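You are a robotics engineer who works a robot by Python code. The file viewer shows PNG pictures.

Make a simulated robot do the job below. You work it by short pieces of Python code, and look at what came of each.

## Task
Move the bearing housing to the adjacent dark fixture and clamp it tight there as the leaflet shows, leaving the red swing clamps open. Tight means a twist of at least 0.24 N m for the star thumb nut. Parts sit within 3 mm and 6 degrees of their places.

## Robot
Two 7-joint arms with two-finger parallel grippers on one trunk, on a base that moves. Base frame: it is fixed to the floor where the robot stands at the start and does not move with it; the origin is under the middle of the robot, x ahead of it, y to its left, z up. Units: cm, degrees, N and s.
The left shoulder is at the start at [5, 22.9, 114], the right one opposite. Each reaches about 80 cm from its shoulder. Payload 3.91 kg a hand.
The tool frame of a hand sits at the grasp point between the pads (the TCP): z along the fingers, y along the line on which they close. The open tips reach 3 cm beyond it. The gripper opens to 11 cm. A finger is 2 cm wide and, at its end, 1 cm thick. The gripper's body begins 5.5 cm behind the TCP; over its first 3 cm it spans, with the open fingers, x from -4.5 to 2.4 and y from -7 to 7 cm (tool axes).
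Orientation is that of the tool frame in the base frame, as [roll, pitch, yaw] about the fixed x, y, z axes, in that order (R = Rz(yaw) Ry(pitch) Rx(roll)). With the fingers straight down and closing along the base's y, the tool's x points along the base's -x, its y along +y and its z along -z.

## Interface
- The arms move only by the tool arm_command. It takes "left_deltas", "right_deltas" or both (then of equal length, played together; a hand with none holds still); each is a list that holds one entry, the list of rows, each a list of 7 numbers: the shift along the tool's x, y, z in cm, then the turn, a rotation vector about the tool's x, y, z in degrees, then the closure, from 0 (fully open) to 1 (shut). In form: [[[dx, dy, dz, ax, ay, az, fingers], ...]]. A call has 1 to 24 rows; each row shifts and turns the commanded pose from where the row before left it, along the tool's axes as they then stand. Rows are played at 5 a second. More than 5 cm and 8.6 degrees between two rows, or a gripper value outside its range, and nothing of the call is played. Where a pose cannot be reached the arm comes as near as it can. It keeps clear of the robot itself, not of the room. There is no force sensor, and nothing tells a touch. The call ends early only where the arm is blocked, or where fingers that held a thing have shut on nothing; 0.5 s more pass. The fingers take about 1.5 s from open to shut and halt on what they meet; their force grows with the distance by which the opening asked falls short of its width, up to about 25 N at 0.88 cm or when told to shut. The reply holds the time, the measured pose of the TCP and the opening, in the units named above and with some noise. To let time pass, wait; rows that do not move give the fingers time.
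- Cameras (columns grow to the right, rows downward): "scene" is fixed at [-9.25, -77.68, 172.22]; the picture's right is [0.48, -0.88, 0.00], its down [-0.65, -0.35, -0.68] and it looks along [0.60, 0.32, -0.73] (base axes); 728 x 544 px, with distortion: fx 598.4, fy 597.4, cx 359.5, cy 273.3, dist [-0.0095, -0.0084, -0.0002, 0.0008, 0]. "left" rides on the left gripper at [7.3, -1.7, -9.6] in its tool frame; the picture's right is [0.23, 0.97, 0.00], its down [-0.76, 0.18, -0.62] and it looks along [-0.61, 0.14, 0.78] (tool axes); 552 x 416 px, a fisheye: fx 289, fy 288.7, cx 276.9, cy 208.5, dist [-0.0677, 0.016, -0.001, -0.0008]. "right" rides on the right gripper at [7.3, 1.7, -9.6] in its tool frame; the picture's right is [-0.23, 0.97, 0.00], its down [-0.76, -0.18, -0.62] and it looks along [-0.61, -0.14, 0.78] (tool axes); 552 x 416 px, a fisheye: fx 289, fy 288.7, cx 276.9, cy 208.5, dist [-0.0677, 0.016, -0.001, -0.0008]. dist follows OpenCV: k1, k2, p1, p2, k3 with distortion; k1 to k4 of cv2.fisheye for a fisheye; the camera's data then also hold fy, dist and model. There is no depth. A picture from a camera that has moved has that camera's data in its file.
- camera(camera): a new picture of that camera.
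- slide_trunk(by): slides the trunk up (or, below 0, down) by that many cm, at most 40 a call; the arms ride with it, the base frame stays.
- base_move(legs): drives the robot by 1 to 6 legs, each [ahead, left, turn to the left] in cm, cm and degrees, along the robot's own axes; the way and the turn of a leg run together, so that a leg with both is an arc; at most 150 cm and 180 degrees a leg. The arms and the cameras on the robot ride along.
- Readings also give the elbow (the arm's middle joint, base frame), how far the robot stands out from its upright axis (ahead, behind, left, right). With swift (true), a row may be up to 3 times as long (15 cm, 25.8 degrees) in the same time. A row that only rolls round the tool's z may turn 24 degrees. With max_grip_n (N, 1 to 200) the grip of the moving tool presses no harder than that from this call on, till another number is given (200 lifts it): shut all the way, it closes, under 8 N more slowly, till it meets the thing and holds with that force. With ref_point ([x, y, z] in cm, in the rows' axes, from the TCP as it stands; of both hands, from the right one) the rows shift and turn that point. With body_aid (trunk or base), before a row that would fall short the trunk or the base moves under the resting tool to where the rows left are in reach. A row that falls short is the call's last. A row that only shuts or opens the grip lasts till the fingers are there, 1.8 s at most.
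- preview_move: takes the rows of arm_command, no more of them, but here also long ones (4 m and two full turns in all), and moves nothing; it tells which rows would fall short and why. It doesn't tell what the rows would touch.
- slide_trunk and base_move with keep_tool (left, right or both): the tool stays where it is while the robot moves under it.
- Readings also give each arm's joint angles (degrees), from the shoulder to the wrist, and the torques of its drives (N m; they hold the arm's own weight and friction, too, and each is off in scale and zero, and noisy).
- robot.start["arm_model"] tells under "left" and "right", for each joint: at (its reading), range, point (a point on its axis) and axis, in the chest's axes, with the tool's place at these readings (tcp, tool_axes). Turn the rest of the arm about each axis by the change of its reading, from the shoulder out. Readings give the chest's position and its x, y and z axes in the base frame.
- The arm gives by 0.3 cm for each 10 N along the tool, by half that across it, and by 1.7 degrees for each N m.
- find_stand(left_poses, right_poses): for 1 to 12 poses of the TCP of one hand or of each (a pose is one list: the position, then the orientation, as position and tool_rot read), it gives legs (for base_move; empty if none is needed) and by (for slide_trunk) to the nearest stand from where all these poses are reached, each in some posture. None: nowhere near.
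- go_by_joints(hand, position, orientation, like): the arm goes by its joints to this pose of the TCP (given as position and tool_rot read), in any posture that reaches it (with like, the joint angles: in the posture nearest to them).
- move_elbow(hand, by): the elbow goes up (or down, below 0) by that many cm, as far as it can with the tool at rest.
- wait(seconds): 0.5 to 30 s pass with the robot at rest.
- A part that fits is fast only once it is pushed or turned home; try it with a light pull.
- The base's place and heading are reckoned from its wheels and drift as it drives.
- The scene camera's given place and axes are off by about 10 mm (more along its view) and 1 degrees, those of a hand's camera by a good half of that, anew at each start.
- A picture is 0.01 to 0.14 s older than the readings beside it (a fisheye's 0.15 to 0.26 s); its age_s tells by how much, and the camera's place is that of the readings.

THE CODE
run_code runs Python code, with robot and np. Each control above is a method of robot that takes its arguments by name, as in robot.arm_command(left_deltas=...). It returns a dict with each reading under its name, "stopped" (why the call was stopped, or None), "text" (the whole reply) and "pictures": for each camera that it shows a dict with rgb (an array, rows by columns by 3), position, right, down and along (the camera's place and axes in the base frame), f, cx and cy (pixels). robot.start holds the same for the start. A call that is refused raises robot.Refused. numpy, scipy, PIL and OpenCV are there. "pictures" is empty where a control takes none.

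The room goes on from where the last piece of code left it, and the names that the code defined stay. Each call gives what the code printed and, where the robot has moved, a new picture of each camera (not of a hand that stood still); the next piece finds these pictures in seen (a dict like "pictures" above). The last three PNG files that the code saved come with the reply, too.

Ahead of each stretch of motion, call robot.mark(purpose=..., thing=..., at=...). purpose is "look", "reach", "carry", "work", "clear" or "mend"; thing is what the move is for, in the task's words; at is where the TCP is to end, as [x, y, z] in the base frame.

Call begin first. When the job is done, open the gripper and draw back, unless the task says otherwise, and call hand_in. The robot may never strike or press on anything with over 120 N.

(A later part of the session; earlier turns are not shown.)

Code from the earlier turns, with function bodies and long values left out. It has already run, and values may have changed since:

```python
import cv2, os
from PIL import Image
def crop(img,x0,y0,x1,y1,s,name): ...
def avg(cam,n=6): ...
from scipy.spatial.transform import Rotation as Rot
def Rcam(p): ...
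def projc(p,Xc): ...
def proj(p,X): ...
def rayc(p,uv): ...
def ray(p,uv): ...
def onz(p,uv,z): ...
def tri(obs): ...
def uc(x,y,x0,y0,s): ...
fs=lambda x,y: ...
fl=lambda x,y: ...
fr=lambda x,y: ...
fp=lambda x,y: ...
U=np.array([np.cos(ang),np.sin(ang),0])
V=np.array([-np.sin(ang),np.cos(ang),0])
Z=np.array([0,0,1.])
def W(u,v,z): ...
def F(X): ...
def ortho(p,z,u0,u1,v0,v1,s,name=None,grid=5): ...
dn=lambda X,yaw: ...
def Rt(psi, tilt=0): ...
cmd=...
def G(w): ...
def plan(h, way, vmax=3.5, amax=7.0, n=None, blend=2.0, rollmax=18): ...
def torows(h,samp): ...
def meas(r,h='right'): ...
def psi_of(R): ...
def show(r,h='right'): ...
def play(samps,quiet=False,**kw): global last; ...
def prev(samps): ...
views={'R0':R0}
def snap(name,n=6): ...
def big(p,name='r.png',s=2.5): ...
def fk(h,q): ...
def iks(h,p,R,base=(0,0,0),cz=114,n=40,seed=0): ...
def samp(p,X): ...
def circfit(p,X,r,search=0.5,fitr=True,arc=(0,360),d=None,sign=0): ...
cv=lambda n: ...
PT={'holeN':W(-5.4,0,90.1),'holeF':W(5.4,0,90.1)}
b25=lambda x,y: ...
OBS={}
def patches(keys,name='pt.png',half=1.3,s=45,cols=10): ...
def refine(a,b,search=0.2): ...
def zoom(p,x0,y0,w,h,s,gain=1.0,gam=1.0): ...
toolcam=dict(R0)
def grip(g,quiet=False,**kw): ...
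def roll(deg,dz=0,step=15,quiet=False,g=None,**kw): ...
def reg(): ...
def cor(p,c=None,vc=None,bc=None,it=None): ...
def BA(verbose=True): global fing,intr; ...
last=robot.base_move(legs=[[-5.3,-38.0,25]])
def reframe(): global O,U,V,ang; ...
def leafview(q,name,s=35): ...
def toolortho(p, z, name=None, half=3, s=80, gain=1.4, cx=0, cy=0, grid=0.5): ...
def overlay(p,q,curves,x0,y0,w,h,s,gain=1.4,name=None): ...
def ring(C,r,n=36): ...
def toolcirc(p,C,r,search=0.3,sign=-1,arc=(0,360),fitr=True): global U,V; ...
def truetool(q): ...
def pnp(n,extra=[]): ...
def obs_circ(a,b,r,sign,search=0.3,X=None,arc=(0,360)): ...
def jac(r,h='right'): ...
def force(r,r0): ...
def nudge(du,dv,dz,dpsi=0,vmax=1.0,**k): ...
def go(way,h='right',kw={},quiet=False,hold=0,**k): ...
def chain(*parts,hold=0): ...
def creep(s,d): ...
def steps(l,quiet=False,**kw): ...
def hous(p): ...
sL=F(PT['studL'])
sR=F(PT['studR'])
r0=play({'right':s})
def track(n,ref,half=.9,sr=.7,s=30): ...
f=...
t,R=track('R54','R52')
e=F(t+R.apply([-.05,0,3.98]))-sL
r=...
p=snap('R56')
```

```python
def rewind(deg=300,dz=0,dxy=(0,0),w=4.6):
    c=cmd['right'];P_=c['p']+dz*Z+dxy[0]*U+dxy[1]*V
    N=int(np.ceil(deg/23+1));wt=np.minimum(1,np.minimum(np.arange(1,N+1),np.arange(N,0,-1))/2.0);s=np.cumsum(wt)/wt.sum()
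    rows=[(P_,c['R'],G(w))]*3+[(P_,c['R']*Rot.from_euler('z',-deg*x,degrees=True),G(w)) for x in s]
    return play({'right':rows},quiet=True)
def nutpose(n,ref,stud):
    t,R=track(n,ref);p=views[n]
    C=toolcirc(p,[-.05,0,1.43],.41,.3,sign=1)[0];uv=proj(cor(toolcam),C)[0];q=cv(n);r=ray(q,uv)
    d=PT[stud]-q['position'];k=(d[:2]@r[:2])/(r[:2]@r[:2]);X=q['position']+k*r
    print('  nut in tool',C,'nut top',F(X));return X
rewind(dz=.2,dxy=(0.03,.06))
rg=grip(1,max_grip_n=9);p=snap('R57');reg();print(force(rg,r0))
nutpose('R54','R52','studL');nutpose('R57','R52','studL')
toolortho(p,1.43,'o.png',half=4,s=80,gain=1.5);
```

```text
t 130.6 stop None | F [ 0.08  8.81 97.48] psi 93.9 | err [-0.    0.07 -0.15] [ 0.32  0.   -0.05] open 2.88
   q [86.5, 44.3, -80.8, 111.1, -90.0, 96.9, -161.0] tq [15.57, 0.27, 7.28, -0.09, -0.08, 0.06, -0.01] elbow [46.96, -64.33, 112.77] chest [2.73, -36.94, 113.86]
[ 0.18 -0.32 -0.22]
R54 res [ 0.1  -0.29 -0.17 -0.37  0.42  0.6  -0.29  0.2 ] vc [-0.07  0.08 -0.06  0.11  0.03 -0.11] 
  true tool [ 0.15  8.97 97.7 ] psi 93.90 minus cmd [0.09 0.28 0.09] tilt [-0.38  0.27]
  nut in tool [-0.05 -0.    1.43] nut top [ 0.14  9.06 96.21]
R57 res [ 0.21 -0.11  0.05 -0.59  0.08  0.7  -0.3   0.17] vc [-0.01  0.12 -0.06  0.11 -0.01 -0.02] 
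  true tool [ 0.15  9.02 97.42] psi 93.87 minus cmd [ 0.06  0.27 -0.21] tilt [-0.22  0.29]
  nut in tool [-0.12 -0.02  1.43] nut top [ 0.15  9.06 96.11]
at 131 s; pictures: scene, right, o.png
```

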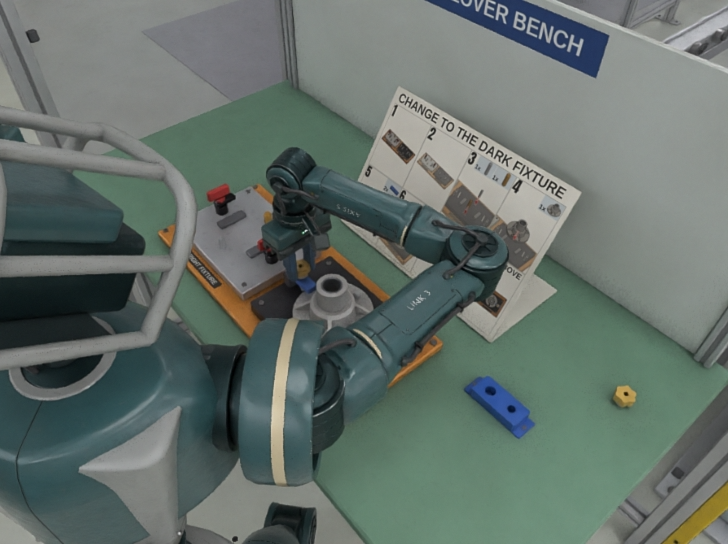

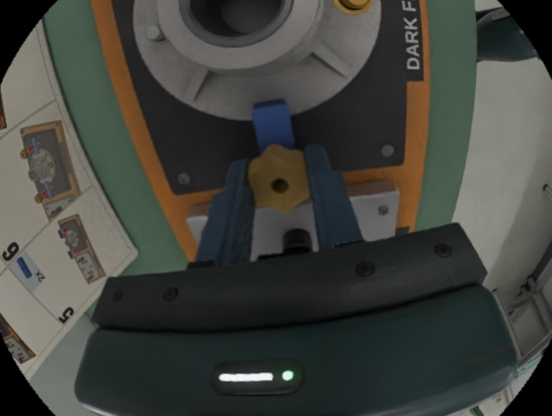

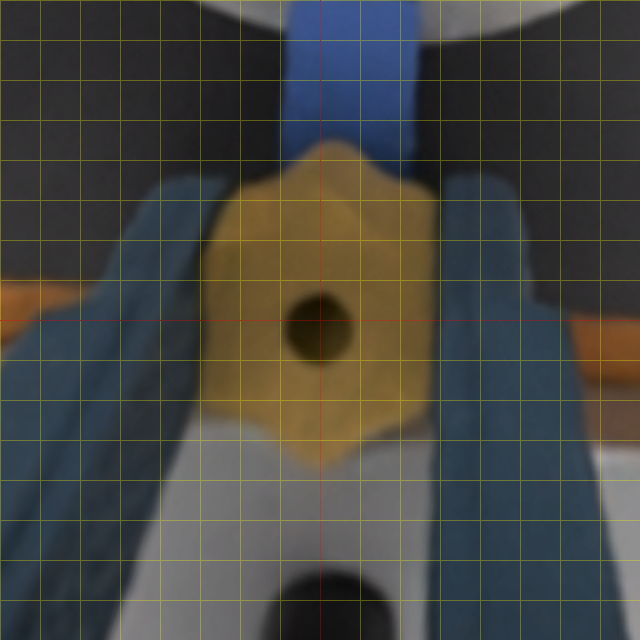

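```python
def nutangle(p):
    # turn of the star against the pads (0 = flats on the pads), from its far outline
    C=toolcirc(p,[-.08,0,1.43],.41,.3,sign=1)[0];q=cor(toolcam);q['rgb']=p['rgb'];q.pop('fl',None)
    th=np.radians(np.arange(120,240,2.));rr=np.arange(1.0,2.1,.02);rad=[]
    for a in th:
        s=samp(q,C+np.outer(rr,[np.cos(a),np.sin(a),0]));y=(s[:,0]-s[:,2])/(s.sum(1)+20);rad.append(np.clip(y/np.median(y[:10]),0,1).sum()*.02+1)
    rad=np.array(rad);return np.degrees(np.angle(((rad-rad.mean())*np.exp(6j*th)).sum()))/6,C
def stroke(parts=2,tot=300,step=20):
    for i in range(parts):
        r=roll(-tot/parts,dz=-.104*tot/300/parts,step=step,quiet=True);p=snap('tmp',3);a,C=nutangle(p)
        print('  j7',r['right_joint angles'][6],'tq',r['right_joint torques'][6],'open',r['right_opening'],'z',r['right_position'][2],'force',force(r,r0),'slip %.1f'%a,C[:2])
        if r['right_joint torques'][6]>.19 or r['right_opening']>2.98 or abs(a-a0)>5: return True
    return False
a0=nutangle(views['R57'])[0];print(a0,nutangle(views['R54']),nutangle(views['R55']),nutangle(views['R56']))
for k in range(2):
    if stroke(): print('resistance');break
    rewind();grip(1,quiet=True);n='N%d'%k;p=snap(n);reg();nutpose(n,'R52','studL');print(nutangle(p))
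```

```text
0.3117232738649347 (np.float64(0.42073518963422624), array([-0.05, -0.  ,  1.43])) (np.float64(-0.4068406810812249), array([-0.05, -0.01,  1.43])) (np.float64(1.0966240886751886), array([-0.04, -0.02,  1.43]))
  j7 -10.5 tq 0.08 open 2.88 z 97.39 force [ 0.74 -4.88  2.47] slip -0.9 [-0.1  -0.02]
  j7 139.3 tq 0.1 open 2.89 z 97.36 force [-1.59 -3.24  0.06] slip 2.1 [-0.09 -0.03]
N0 res [ 0.2  -0.2   0.18 -0.52  0.11  0.71 -0.38  0.18] vc [-0.13  0.15 -0.06  0.13  0.04  0.  ] 
  true tool [ 0.14  9.   97.46] psi 94.12 minus cmd [ 0.05  0.25 -0.07] tilt [-0.07  0.13]
  nut in tool [-0.04 -0.01  1.43] nut top [ 0.14  9.06 95.99]
(np.float64(0.8689010607875759), array([-0.04, -0.01,  1.43]))
  j7 -10.7 tq 0.09 open 2.87 z 97.49 force [ 1.82 -2.46 -3.09] slip -0.2 [-0.03  0.  ]
  j7 139.2 tq 0.06 open 2.88 z 97.43 force [-1.55 -2.73 -3.71] slip -1.0 [-0.02 -0.02]
N1 res [ 0.13 -0.15  0.16 -0.29  0.21  0.42 -0.5   0.2 ] vc [ 0.01  0.17 -0.11  0.1  -0.03  0.04] 
  true tool [ 0.13  8.99 97.21] psi 94.02 minus cmd [ 0.04  0.25 -0.21] tilt [0.01 0.15]
  nut in tool [-0.15 -0.02  1.43] nut top [ 0.13  9.07 95.9 ]
(np.float64(-0.4754010503293651), array([-0.15, -0.02,  1.43]))
at 152 s; pictures: scene
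```

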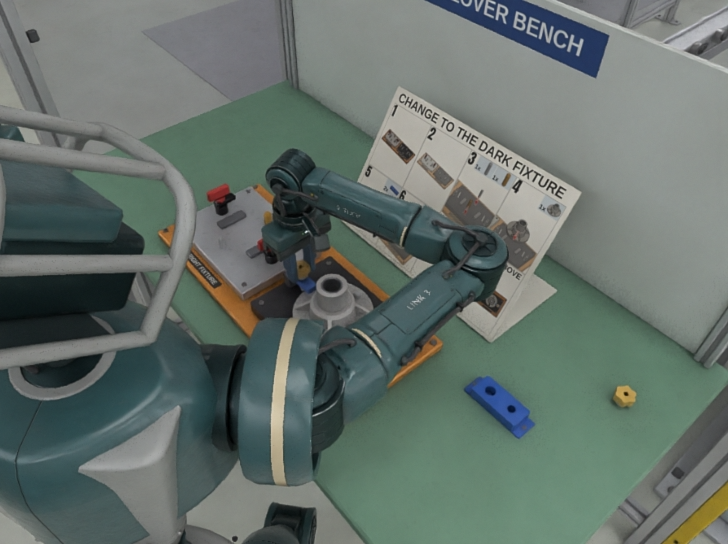

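```python
for k in range(2,6):
    if stroke(parts=2 if k==2 else 4): print('resistance');break
    rewind();grip(1,quiet=True);n='N%d'%k;p=snap(n);reg();nutpose(n,'R52','studL');print(nutangle(p))
p=snap('R58');reg();big(p);toolortho(p,1.43,'o.png',half=4,s=80,gain=1.5);show(last)
```

```text
j7 -10.9 tq 0.08 open 2.9 z 97.18 force [ 2.4  -6.8   0.36] slip -0.8 [-0.13 -0.03]
  j7 138.8 tq 0.06 open 2.9 z 97.16 force [ 2.12 -3.65 -0.07] slip -0.3 [-0.13 -0.04]
N2 res [ 0.19 -0.26  0.14 -0.36  0.23  0.77 -0.46  0.02] vc [-0.1   0.12 -0.03  0.14  0.03  0.08] 
  true tool [ 0.12  8.99 97.05] psi 94.21 minus cmd [ 0.03  0.25 -0.27] tilt [-0.1   0.37]
  nut in tool [-0.19 -0.02  1.43] nut top [ 0.11  9.07 95.8 ]
(np.float64(0.4708610697710487), array([-0.19, -0.02,  1.43]))
  j7 -85.7 tq 0.1 open 2.87 z 96.99 force [ 1.29 -2.89  3.22] slip -1.8 [-0.19 -0.02]
  j7 -11.1 tq 0.07 open 2.87 z 96.95 force [ 2.3  -4.01  4.01] slip -0.8 [-0.17 -0.02]
  j7 64.0 tq 0.1 open 2.87 z 97.11 force [ 0.29 -3.93  0.1 ] slip -1.2 [-0.17 -0.03]
  j7 138.9 tq 0.07 open 3.28 z 97.02 force [ 0.69 -0.64 -0.16] slip 26.5 [-0.09 -0.03]
resistance
t 167.4 stop None | F [ 0.13  8.97 97.02] psi 153.9 | err [ 0.04  0.22 -0.19] [ 0.21 -0.08 -0.05] open 3.28
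   q [86.1, 44.3, -81.3, 111.0, -90.6, 96.4, 138.9] tq [15.61, 0.24, 7.26, -0.47, -0.12, 0.17, 0.07] elbow [46.79, -64.16, 112.72] chest [2.91, -37.09, 113.93]
at 167 s; pictures: scene, right, r.png, o.png
```

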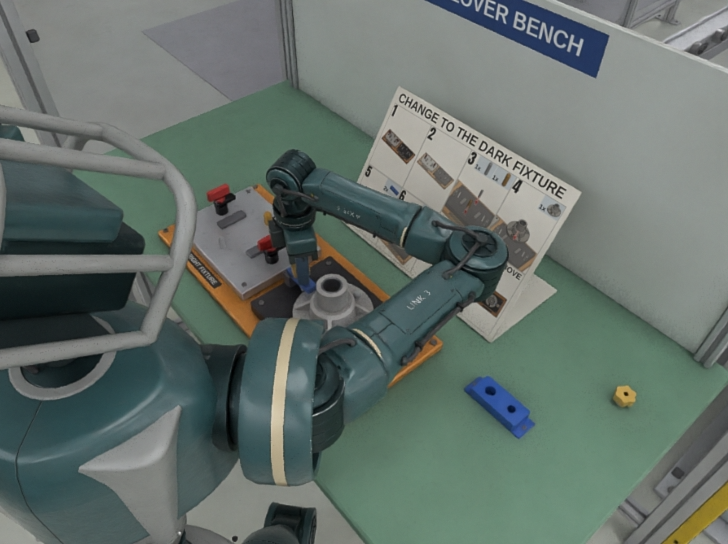

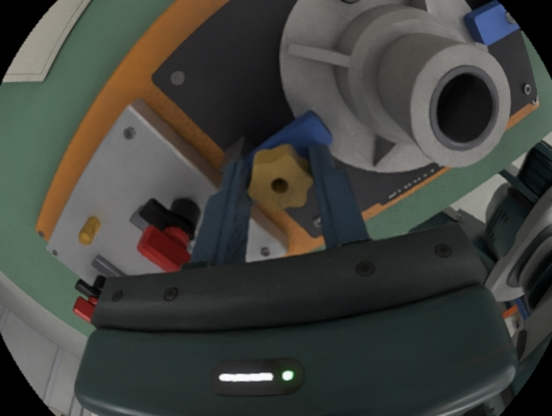

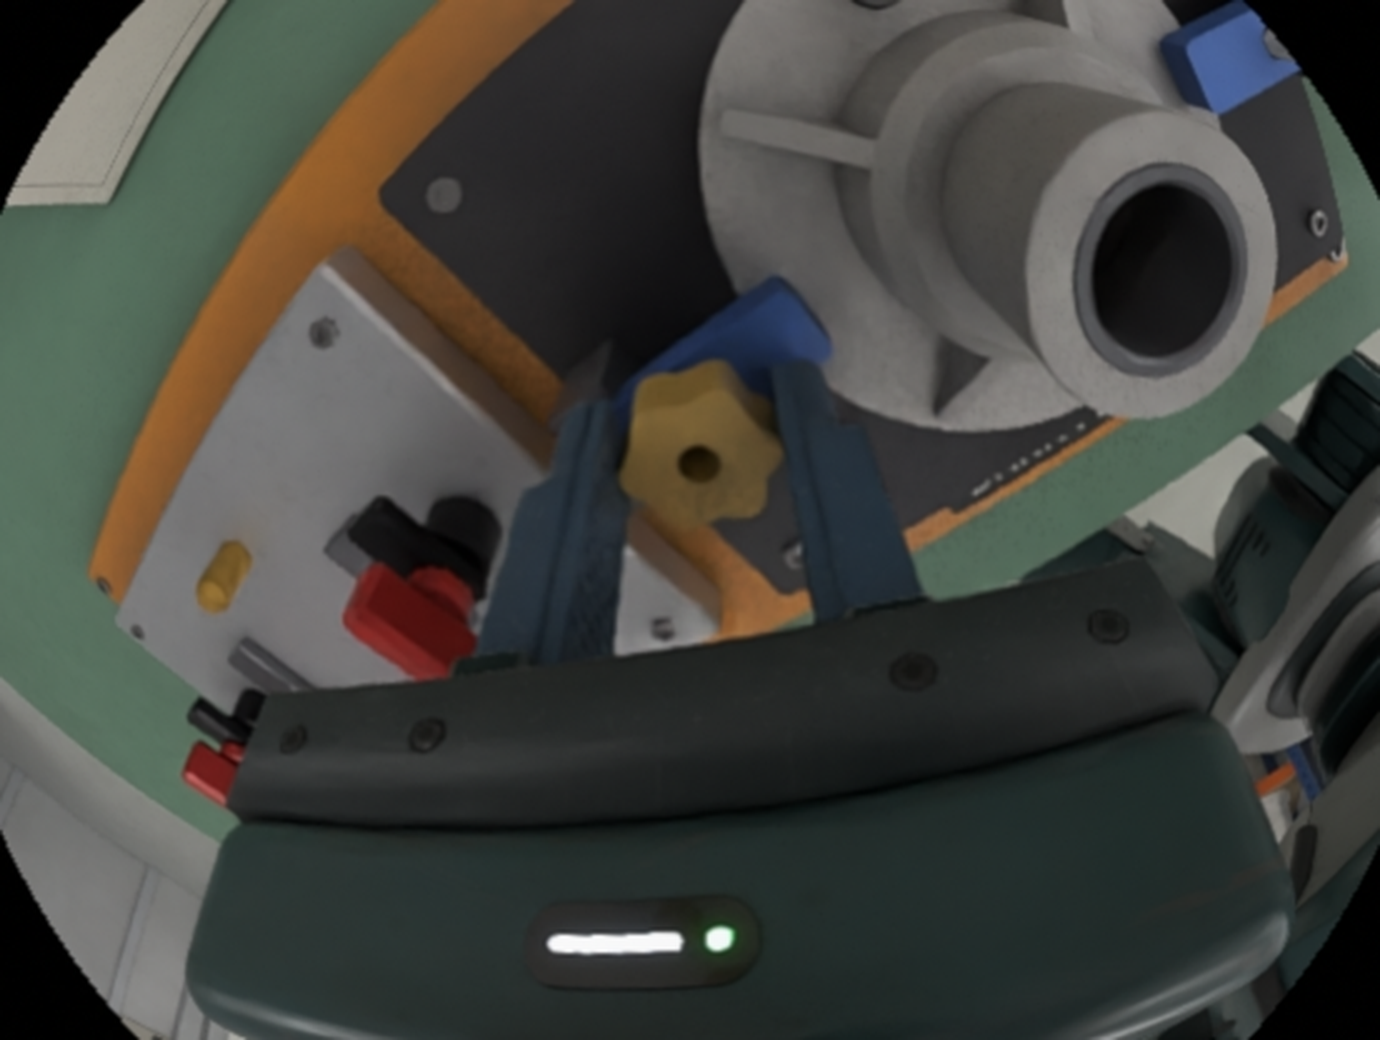

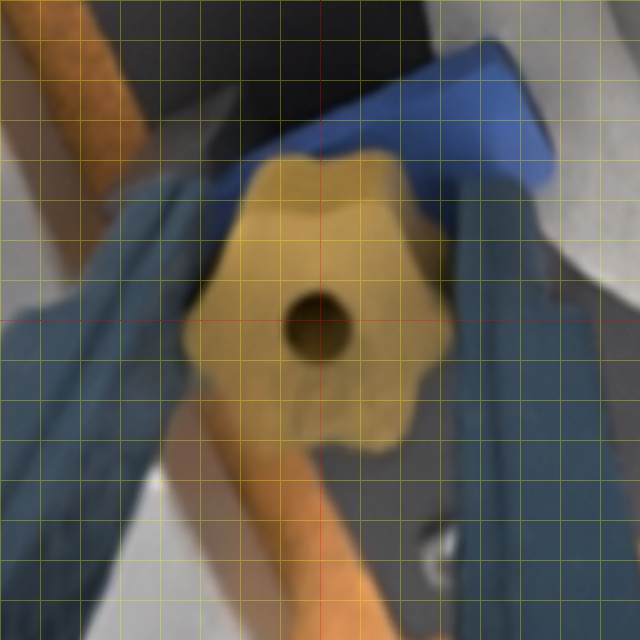

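```python
rz=rewind(92,dz=.1);print('free tq',rz['right_joint torques'][6])
r=grip(1,max_grip_n=200);p=snap('R59');reg();print(nutangle(p))
def tighten(d=5,lim=.42,n=12):
    for i in range(n):
        r=roll(-d,step=4,quiet=True);p=snap('tmp',3);a,C=nutangle(p);_,R=meas(r)
        print('  j7',r['right_joint angles'][6],'tq',r['right_joint torques'][6],'lag %.2f'%(R*cmd['right']['R'].inv()).as_rotvec(degrees=True)[2],'open',r['right_opening'],'force',force(r,r0),'slip %.1f'%a,C[:2])
        if r['right_joint torques'][6]>lim or r['right_opening']>3.05: break
tighten()
p=snap('R60');reg();Image.fromarray(np.hstack([toolortho(views[n],1.43,half=4,s=80,gain=1.5) for n in ['R59','R60']])).save('o.png')
```

```text
free tq 0.04
t 170.5 stop None | F [ 0.    9.02 97.09] psi -114.2 | err [-0.08  0.27 -0.22] [-0.07 -0.21 -0.15] open 2.82
   q [85.7, 44.0, -80.9, 111.1, -90.9, 97.0, 47.2] tq [15.75, 0.35, 7.32, 0.57, 0.12, -0.31, -0.05] elbow [47.08, -63.78, 112.67] chest [2.73, -37.01, 114.03]
(np.float64(-2.23528858022838), array([ 0.06, -0.  ,  1.43]))
  j7 50.9 tq 0.79 lag 1.15 open 2.82 force [ 1.86 -2.25 -0.23] slip -3.2 [ 0.06 -0.01]
at 171 s; pictures: scene, right, o.png
```

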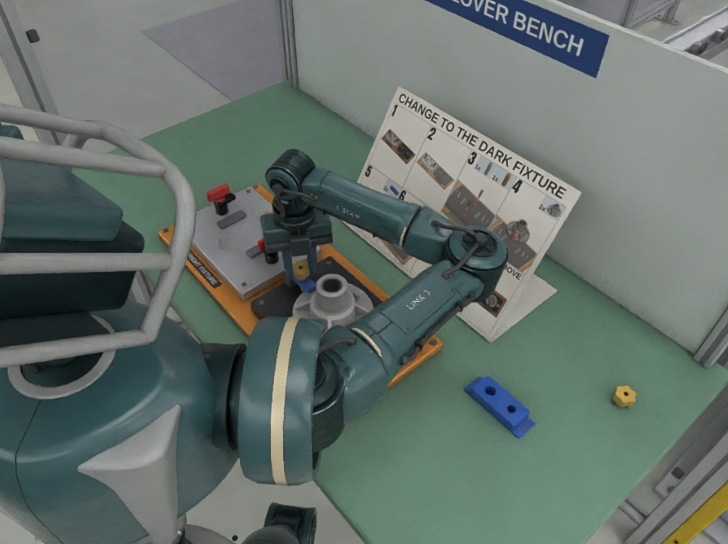

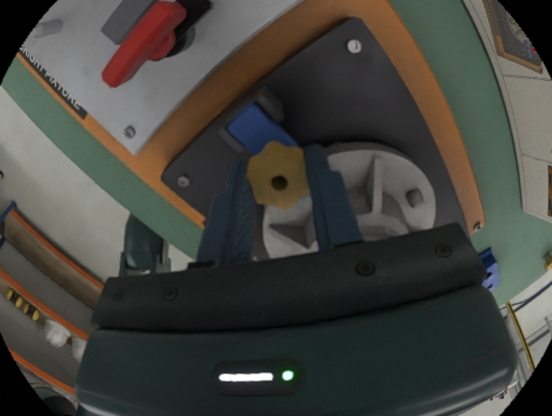

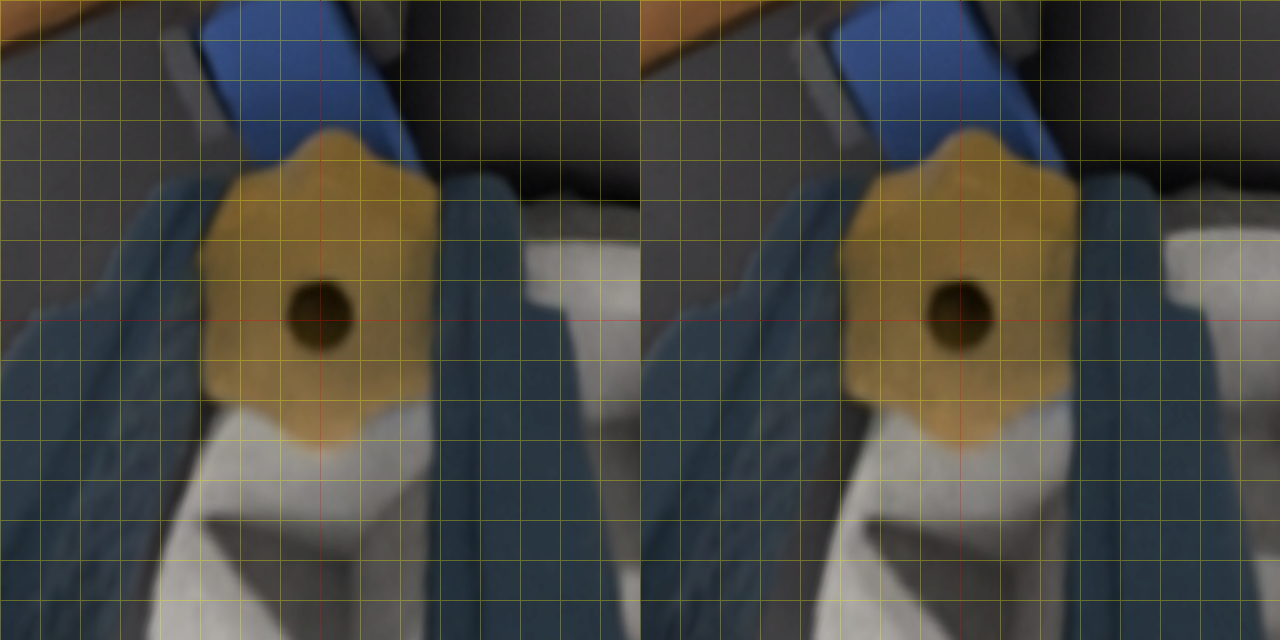

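```python
def starang(q,X):
    th=np.radians(np.arange(0,360,2.));out=[]
    s=samp(q,X+1.55*(np.outer(np.cos(th),U)+np.outer(np.sin(th),V)));y=s[:,0]-s[:,2];return np.degrees(np.angle((y*np.exp(6j*th)).sum()))/6
la=[starang(cv(n),PT['nut2']) for n in ['R43','R35','R36']];print(la)
ps=(np.mean(la)%60)-60;print(ps)
robot.mark(purpose='clear',thing='star thumb nut',at=list(cmd['right']['p']+6*Z))
c=cmd['right'];play({'right':[(c['p'],c['R'],G(4.8))]*3},quiet=True);snap('R61');reg()
n2=F(PT['nut2']);T=W(n2[0]-.24,n2[1]-.15,90.25);robot.mark(purpose='reach',thing='second star thumb nut',at=list(T))
c=cmd['right']['p']
s=chain(([(c+3.5*Z,None,None),(W(2,8,104.5),Rt(-112),None),(W(9,-10,105),Rt(-85),None),(W(24,-39,98),Rt(ps-8),None),(T+4*Z,Rt(ps),None),(T+.6*Z,None,G(4.4))],dict(blend=1.5,amax=8,vmax=4.2)))
s=creep(s,[-.4,-.2,0,0]);print(len(s));prev({'right':s});rf=play({'right':s})
p=snap('R62');reg();obs_circ('R62','nut2',.42,1,.4);t,R=pnp('R62');sh=R.inv().apply(PT['nut2']-t);print('hole in tool',sh,nutangle(p))
toolortho(p,sh[2],'o.png',half=4,s=80,gain=1.5);S4=avg('scene',8);crop(S4['rgb'],240,220,420,390,6,'s.png')
```

```text
[np.float64(23.847673382780012), np.float64(23.70026074783425), np.float64(24.26207571053472)]
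-36.063330052950334
23
every row is in reach
t 177.2 stop None | F [ 26.87 -41.57  89.85] psi -36.2 | err [-0.24  0.13 -0.4 ] [ 0.36 -0.01 -0.09] open 4.53
   q [82.6, 102.4, -95.2, 71.0, -84.1, 78.8, -129.5] tq [3.18, 2.14, 6.88, -0.32, -0.06, 0.06, 0.07] elbow [25.74, -85.61, 114.56] chest [2.74, -36.91, 113.9]
R62 nut2 [ 27.17 -41.47  88.49] 0.41 5.4
R62 res [0.03 0.06] vc [ 0.1  -0.09  0.08 -0.03 -0.03  0.06] 
  true tool [ 27.3  -41.47  89.87] psi -36.05 minus cmd [ 0.19  0.23 -0.38] tilt [-0.01  0.41]
hole in tool [-0.09 -0.04  1.38] (np.float64(-0.38824519079934044), array([-0.12, -0.05,  1.43]))
at 177 s; pictures: scene, right, o.png, s.png
```

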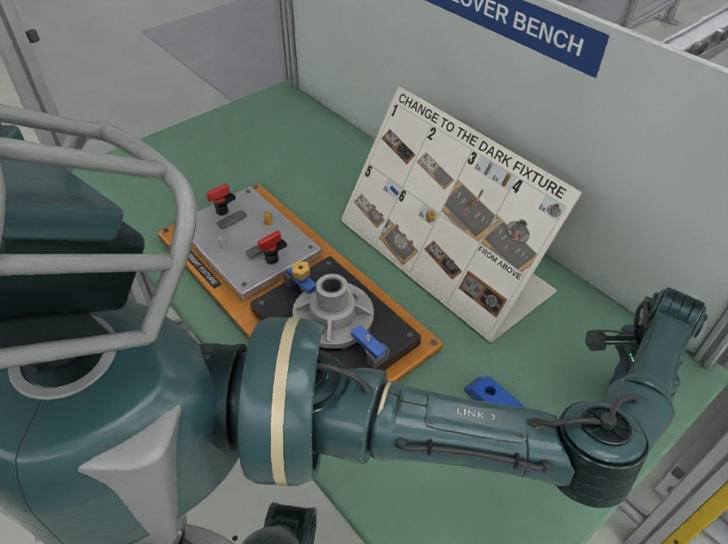

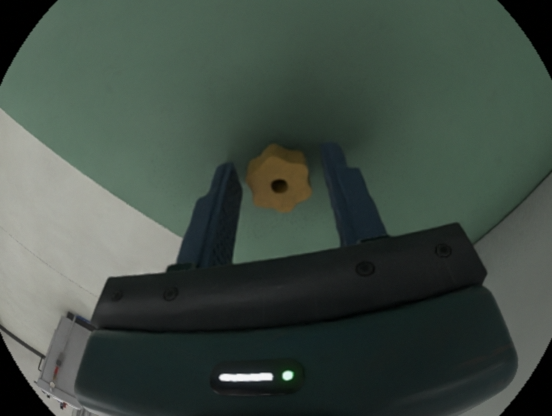

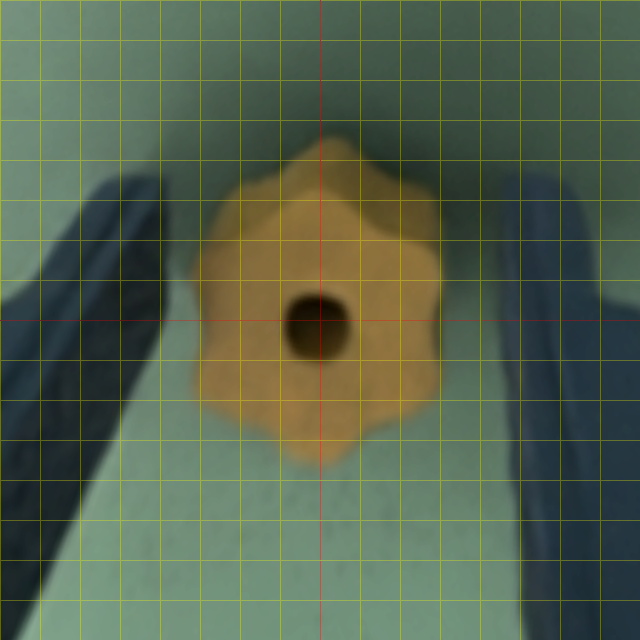

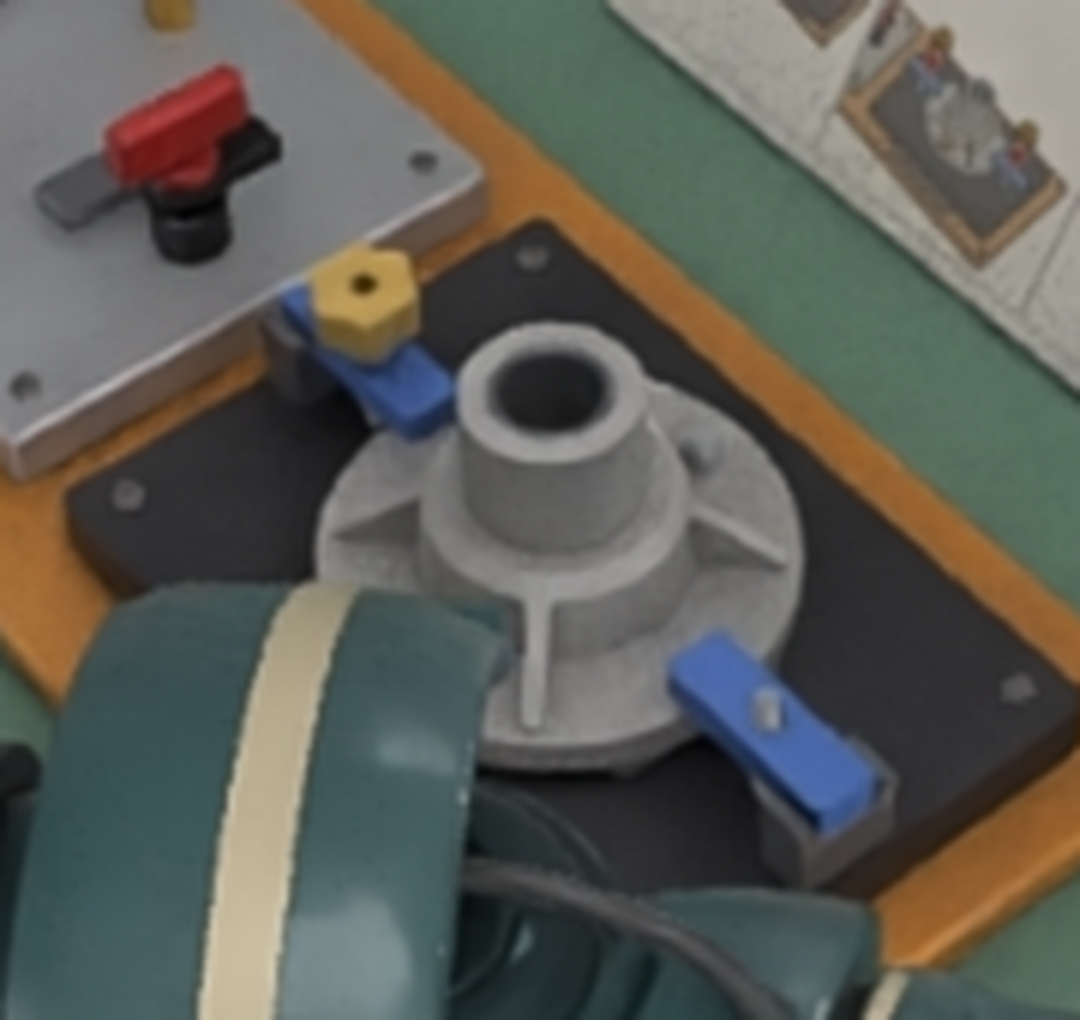

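```python
r=grip(1);p=snap('R63');reg();nh=toolcirc(p,[-.05,0,1.43],.42,.3,sign=1)[0];print(nh)
T=W(sR[0]-.05,sR[1]-.25,99.5);robot.mark(purpose='carry',thing='second star thumb nut',at=list(T-1.7*Z))
c=cmd['right']['p']
s=creep(chain(([(c+3*Z,None,None),(W(24,-38,97),Rt(-25),None),(W(14,-27,101),Rt(12),None),(W(2.5,-12,103),Rt(62),None),(T,Rt(85),None)],dict(blend=1.5,amax=8,vmax=4))),[-.4,-.2,0,0])
print(len(s));prev({'right':s});r0=play({'right':s})
p=snap('R64');reg();big(p);print(toolcirc(p,[0,0,1.43],.42,.2,sign=1))
```

```text
t 178.0 stop None | F [ 26.87 -41.56  89.86] psi -36.2 | err [-0.24  0.14 -0.39] [ 0.28 -0.06 -0.09] open 2.83
   q [82.7, 102.4, -95.2, 71.0, -84.1, 78.8, -129.5] tq [3.36, 2.42, 6.8, -0.24, -0.08, 0.01, 0.06] elbow [25.74, -85.61, 114.56] chest [2.73, -36.9, 113.9]
[-0.13 -0.02  1.43]
23
every row is in reach
t 182.7 stop None | F [ 0.18 -9.28 98.61] psi 84.6 | err [ 0.06  0.14 -0.29] [ 0.04 -0.13 -0.35] open 2.83
   q [83.5, 81.3, -74.4, 139.0, -83.8, 96.7, -160.3] tq [7.65, 1.65, 5.62, 0.01, -0.05, 0.04, 0.0] elbow [35.52, -80.29, 113.69] chest [2.74, -36.97, 114.08]
(array([-0.12, -0.02,  1.43]), np.float64(0.41467706650700015), np.float64(4.651148319244385))
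at 183 s; pictures: scene, right, r.png
```

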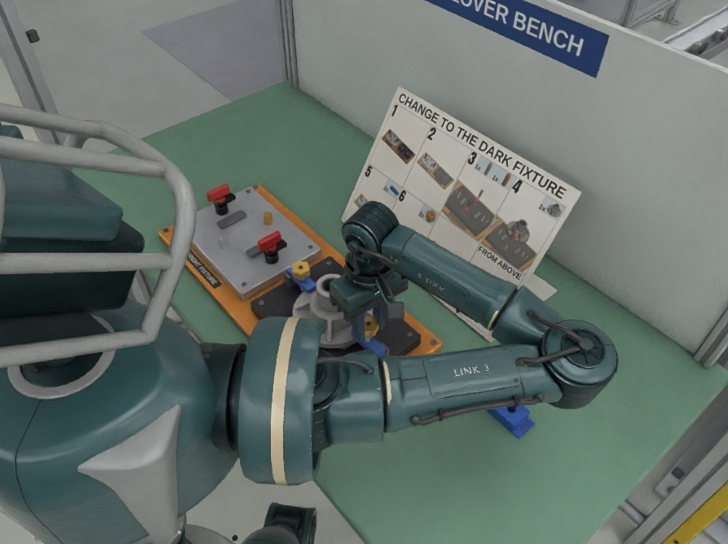

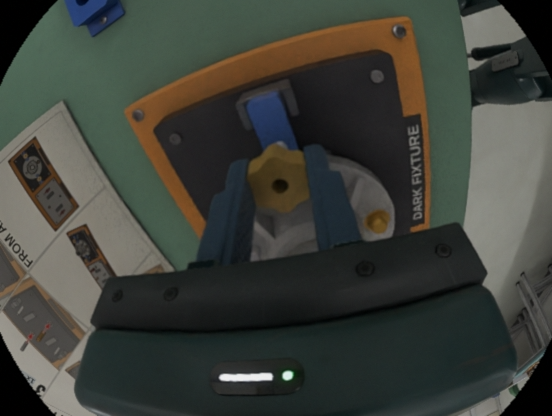

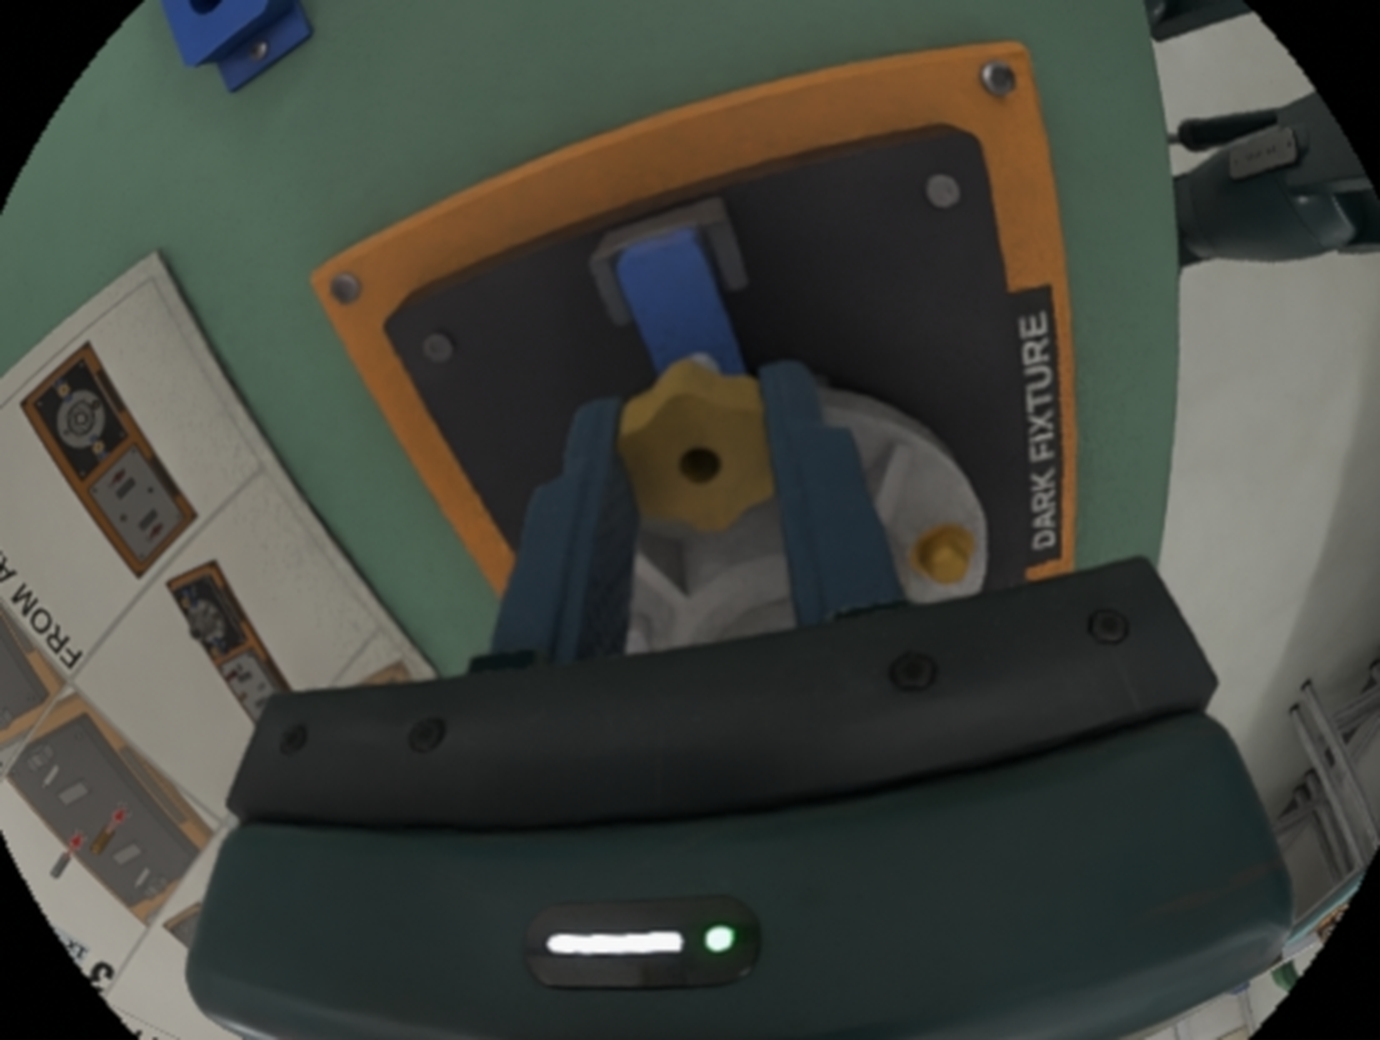

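```python
for k,xy in dict(dFR=(437,348),dNR=(942,190),oNR=(998,77),oFR=(344,288),labR=(1052,285),labL=(1061,558)).items(): OBS[('R64',k)]=b25(*xy)
t,R=pnp('R64');e=F(t+R.apply([-.09,0,3.92]))-sR;print(e)
assert np.hypot(*e[:2])<.25
r=steps([(-.8*e[0],-.8*e[1],-.1),(0,0,-.15),(0,0,-.15),(0,0,-.15),(0,0,-.15)]);f=force(r,r0);print(f)
while f[2]>-4 and cmd['right']['p'][2]>97.3:
    r=steps([(0,0,-.15),(0,0,-.12)]);f=force(r,r0);print(f)
p=snap('R65');reg();t,R=track('R65','R64');e=F(t+R.apply([-.09,0,3.92]))-sR;print(e);nutpose('R65','R64','studR');
```

```text
R64 res [-0.16 -0.32  0.04  0.06  0.46  0.12  0.2   0.37 -0.49 -0.03  0.04 -0.19] vc [-0.05  0.23 -0.13  0.02  0.04 -0.12] 
  true tool [ 0.24 -9.11 98.53] psi 84.44 minus cmd [ 0.12  0.31 -0.37] tilt [0.11 0.11]
[0.09 0.16 0.32]
t 184.0 stop None | F [ 0.09 -9.33 97.76] psi 84.6 | err [ 0.04  0.22 -0.44] [ 0.13 -0.18 -0.35] open 2.83
   q [82.4, 81.8, -75.0, 139.4, -85.1, 95.6, -160.6] tq [6.52, 2.17, 5.1, -0.8, -0.16, 0.41, 0.01] elbow [35.76, -80.62, 113.71] chest [2.73, -36.96, 114.08]
[ 1.42 -1.65 -2.63]
t 184.8 stop None | F [ 0.12 -9.32 97.47] psi 85.1 | err [ 0.07  0.23 -0.46] [0.22 0.   0.15] open 2.85
   q [81.8, 81.9, -75.4, 139.4, -85.7, 94.9, -161.1] tq [8.3, 2.83, 6.7, -1.15, -0.28, 0.65, -0.04] elbow [35.38, -80.82, 113.68] chest [2.77, -36.93, 114.06]
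[ 2.38 -2.79  4.69]
t 185.4 stop None | F [ 0.14 -9.36 97.47] psi 85.0 | err [ 0.1   0.19 -0.19] [ 0.36 -0.18  0.05] open 2.84
   q [81.7, 82.0, -75.3, 139.4, -85.9, 94.7, -161.2] tq [7.86, 2.54, 5.17, -0.9, -0.25, 0.79, -0.01] elbow [35.31, -80.64, 113.79] chest [2.72, -36.94, 114.08]
[ 2.27 -3.47 -0.04]
t 185.9 stop None | F [ 0.14 -9.36 97.47] psi 85.0 | err [0.1  0.19 0.08] [ 0.36 -0.18  0.05] open 2.84
   q [81.6, 82.0, -75.3, 139.4, -86.0, 94.7, -161.3] tq [3.92, 1.35, 2.76, -1.07, -0.54, 0.33, -0.01] elbow [35.31, -80.64, 113.79] chest [2.77, -36.86, 114.22]
[  3.13  -0.52 -14.46]
R65 res [-0.15 -0.13  0.1  -0.23  0.54  0.33  0.13  0.31 -0.58 -0.23] vc [-0.06  0.15 -0.04 -0.   -0.   -0.18] 
  true tool [ 0.21 -9.19 97.4 ] psi 84.91 minus cmd [0.17 0.36 0.01] tilt [-0.1   0.31]
[ 0.05  0.09 -0.82]
R65 res [-0.15 -0.15  0.07 -0.23  0.54  0.31  0.13  0.33 -0.57 -0.2 ] vc [-0.05  0.15 -0.04  0.   -0.   -0.17] 
  true tool [ 0.21 -9.19 97.4 ] psi 84.91 minus cmd [0.17 0.36 0.01] tilt [-0.1   0.32]
  nut in tool [-0.13 -0.03  1.43] nut top [ 0.21 -9.19 96.16]
at 186 s; pictures: scene, right
```

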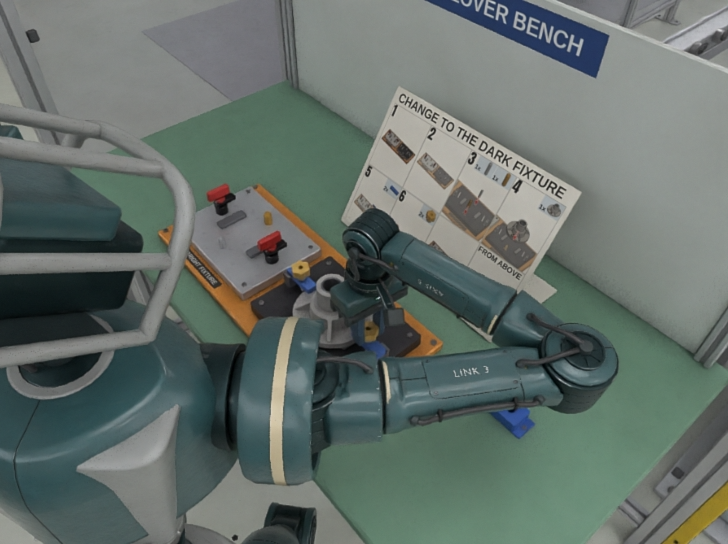

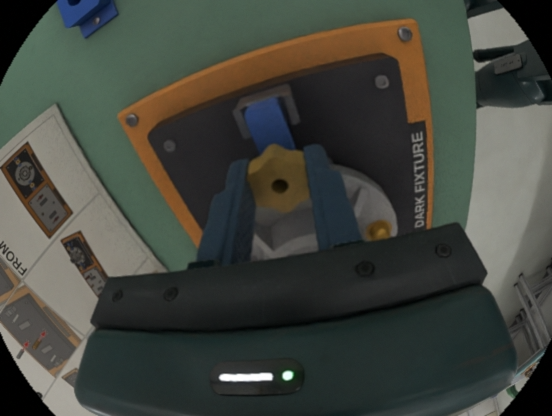

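```python
robot.mark(purpose='work',thing='second star thumb nut',at=list(cmd['right']['p']-.4*Z))
r=roll(-150,dz=.08,step=18);print(force(r,r0))
assert r['right_joint torques'][6]<.2 and r['right_opening']<2.95
r=roll(-150,dz=-.05,step=18);print(force(r,r0))
assert r['right_joint torques'][6]<.2 and r['right_opening']<2.95
rewind(dz=.3,dxy=(-.02,.08));grip(1,max_grip_n=9);p=snap('M0');reg();nutpose('M0','R64','studR');print(nutangle(p))
for k in range(1,3):
    if stroke(parts=1): print('resistance');break
    rewind();grip(1,quiet=True);n='M%d'%k;p=snap(n);reg();nutpose(n,'R64','studR');print(nutangle(p))
```

```text
t 188.3 stop None | F [-0.03 -9.18 97.42] psi -65.0 | err [-0.07  0.37 -0.05] [ 0.12 -0.39  0.05] open 2.84
   q [82.9, 81.6, -76.4, 139.4, -86.0, 94.8, -10.9] tq [5.19, 2.43, 4.0, -1.57, -0.61, 0.83, 0.04] elbow [35.72, -80.36, 113.5] chest [2.78, -36.85, 114.0]
[ 4.35 -3.03 -8.16]
t 190.6 stop None | F [ 0.21 -9.29 97.39] psi 144.9 | err [ 0.17  0.26 -0.03] [ 0.02 -0.58 -0.15] open 2.84
   q [82.5, 81.8, -76.1, 139.6, -86.3, 94.8, 139.4] tq [4.26, 2.21, 2.89, -0.01, 0.04, 0.03, 0.06] elbow [35.24, -80.58, 113.69] chest [2.81, -36.88, 114.02]
[ -0.06  -0.12 -12.4 ]
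t 196.3 stop None | F [ 0.18 -9.29 97.39] psi 84.9 | err [ 0.15  0.18 -0.33] [ 0.27 -0.13 -0.05] open 2.89
   q [83.6, 81.8, -77.1, 139.5, -85.9, 94.7, -160.8] tq [7.85, 1.23, 5.67, -0.28, -0.01, 0.0, -0.01] elbow [35.43, -80.42, 113.82] chest [2.79, -37.01, 113.91]
M0 res [-0.05 -0.02 -0.08 -0.13  0.61  0.17  0.11  0.2  -0.61 -0.22] vc [ 0.03  0.1  -0.12 -0.03 -0.02 -0.14] 
  true tool [ 0.16 -9.16 97.27] psi 84.79 minus cmd [ 0.13  0.31 -0.45] tilt [0.15 0.29]
  nut in tool [-0.14 -0.02  1.43] nut top [ 0.15 -9.17 96.08]
(np.float64(1.1526766233243262), array([-0.14, -0.02,  1.43]))
  j7 139.6 tq -0.07 open 2.89 z 97.33 force [0.41 0.14 1.57] slip -0.7 [-0.13 -0.03]
M1 res [-0.03 -0.22 -0.09 -0.25  0.5   0.24  0.12  0.35 -0.5  -0.1 ] vc [ 0.01  0.08 -0.18 -0.02 -0.01 -0.13] 
  true tool [ 0.17 -9.16 97.22] psi 84.62 minus cmd [ 0.14  0.31 -0.39] tilt [-0.28  0.09]
  nut in tool [-0.13 -0.02  1.43] nut top [ 0.15 -9.17 96.  ]
(np.float64(0.021764714945685337), array([-0.13, -0.02,  1.43]))
  j7 139.6 tq 0.05 open 2.92 z 97.25 force [-0.74 -2.02 -2.8 ] slip -0.9 [-0.13 -0.04]
M2 res [ 0.02 -0.19  0.12 -0.2   0.35  0.14  0.09  0.33 -0.56 -0.01] vc [-0.02  0.19 -0.12  0.02 -0.02 -0.06] 
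  true tool [ 0.15 -9.24 96.98] psi 84.62 minus cmd [ 0.13  0.23 -0.53] tilt [-0.22  0.24]
  nut in tool [-0.3  -0.04  1.43] nut top [ 0.15 -9.17 95.89]
(np.float64(-0.14758900233458946), array([-0.3 , -0.04,  1.43]))
at 216 s; pictures: scene, right
```

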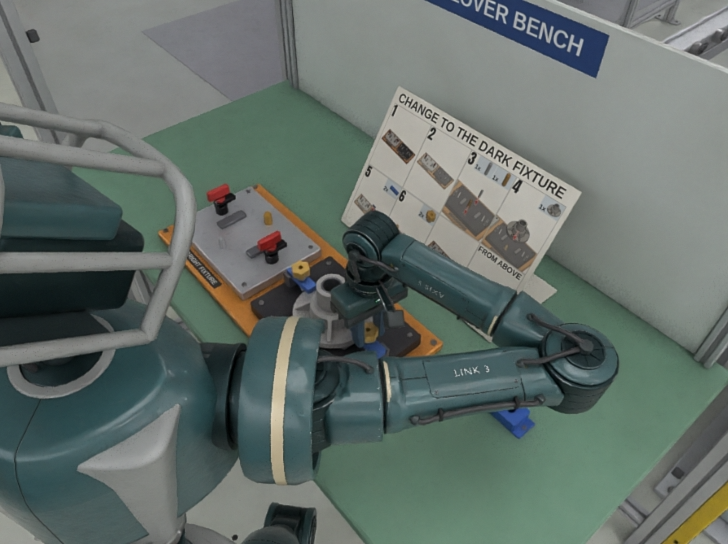

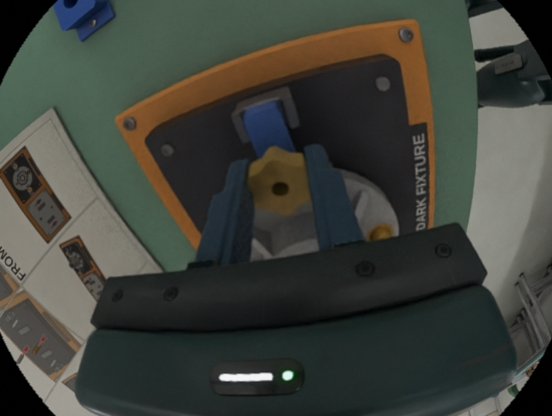

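```python
for k in range(3,7):
    if stroke(parts=2 if k==3 else 4): print('resistance');break
    rewind(dz=.1);grip(1,quiet=True);n='M%d'%k;p=snap(n);reg();nutpose(n,'R64','studR');print(nutangle(p))
p=snap('R66');reg();toolortho(p,1.43,'o.png',half=4,s=80,gain=1.5);show(last)
```

```text
j7 -10.2 tq 0.1 open 2.86 z 97.0 force [ 2.4  -2.68 -0.72] slip 0.7 [-0.3  -0.04]
  j7 139.1 tq 0.07 open 2.86 z 97.07 force [-0.02  0.6  -0.75] slip -0.5 [-0.27 -0.04]
M3 res [-0.09 -0.11  0.   -0.42  0.55  0.2   0.18  0.33 -0.69  0.03] vc [ 0.03  0.02 -0.15 -0.04 -0.03 -0.17] 
  true tool [ 0.15 -9.24 96.89] psi 84.72 minus cmd [ 0.12  0.23 -0.62] tilt [-0.16  0.29]
  nut in tool [-0.29 -0.05  1.43] nut top [ 0.15 -9.17 95.79]
(np.float64(-1.4024310372432798), array([-0.29, -0.05,  1.43]))
  j7 -85.6 tq 0.13 open 2.89 z 97.04 force [ 3.4  -0.02  1.93] slip -2.0 [-0.28 -0.04]
  j7 -10.4 tq 0.07 open 2.9 z 96.98 force [ 1.94 -5.33 -0.16] slip 0.0 [-0.26 -0.04]
  j7 64.1 tq 0.1 open 2.89 z 96.97 force [ 0.99 -2.94 -0.7 ] slip -9.6 [-0.23 -0.03]
resistance
t 230.1 stop None | F [ 0.19 -9.19 96.97] psi -140.1 | err [ 0.17  0.28 -0.46] [ 0.41 -0.29 -0.15] open 2.89
   q [83.1, 81.9, -77.7, 139.5, -86.7, 93.8, 64.1] tq [6.94, 2.86, 5.32, 0.3, -0.14, 0.61, 0.1] elbow [35.76, -80.51, 113.5] chest [2.85, -36.98, 113.94]
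at 230 s; pictures: scene, right, o.png
```

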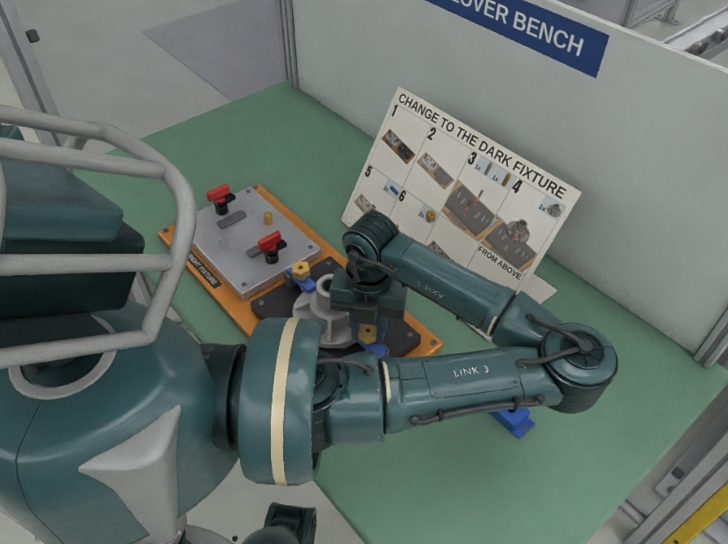

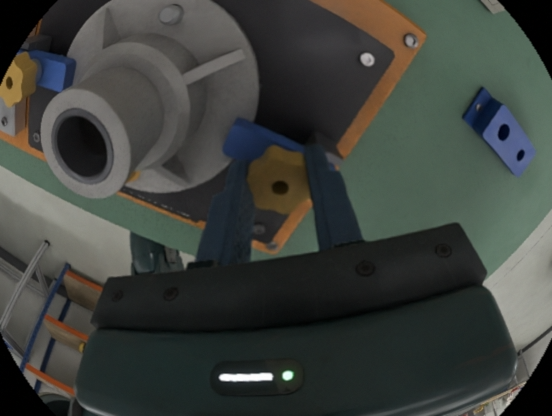

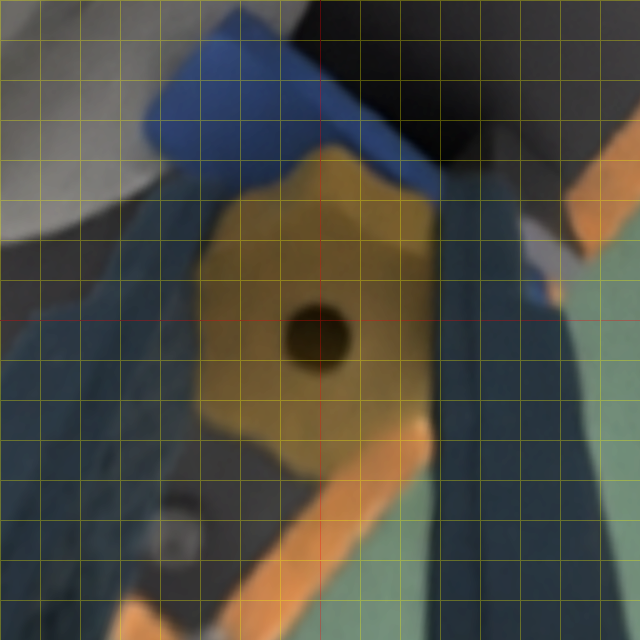

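```python
for d in [25]+[10]*7:
    r=roll(-d,step=8,quiet=True);_,R=meas(r)
    print('  j7',r['right_joint angles'][6],'tq',r['right_joint torques'][6],'lag %.2f'%(R*cmd['right']['R'].inv()).as_rotvec(degrees=True)[2],'open',r['right_opening'],force(r,r0))
    if r['right_joint torques'][6]>.2 or r['right_opening']>2.97: break
p=snap('R67');reg();toolortho(p,1.43,'o.png',half=4,s=80,gain=1.5);
```

```text
j7 89.0 tq 0.13 lag -0.05 open 2.9 [-0.83 -2.59  1.77]
  j7 99.0 tq 0.2 lag 0.05 open 2.89 [-1.   -1.98 -0.9 ]
  j7 108.7 tq 0.37 lag 0.35 open 2.9 [ 0.39 -0.52 -0.62]
at 233 s; pictures: scene, right, o.png
```

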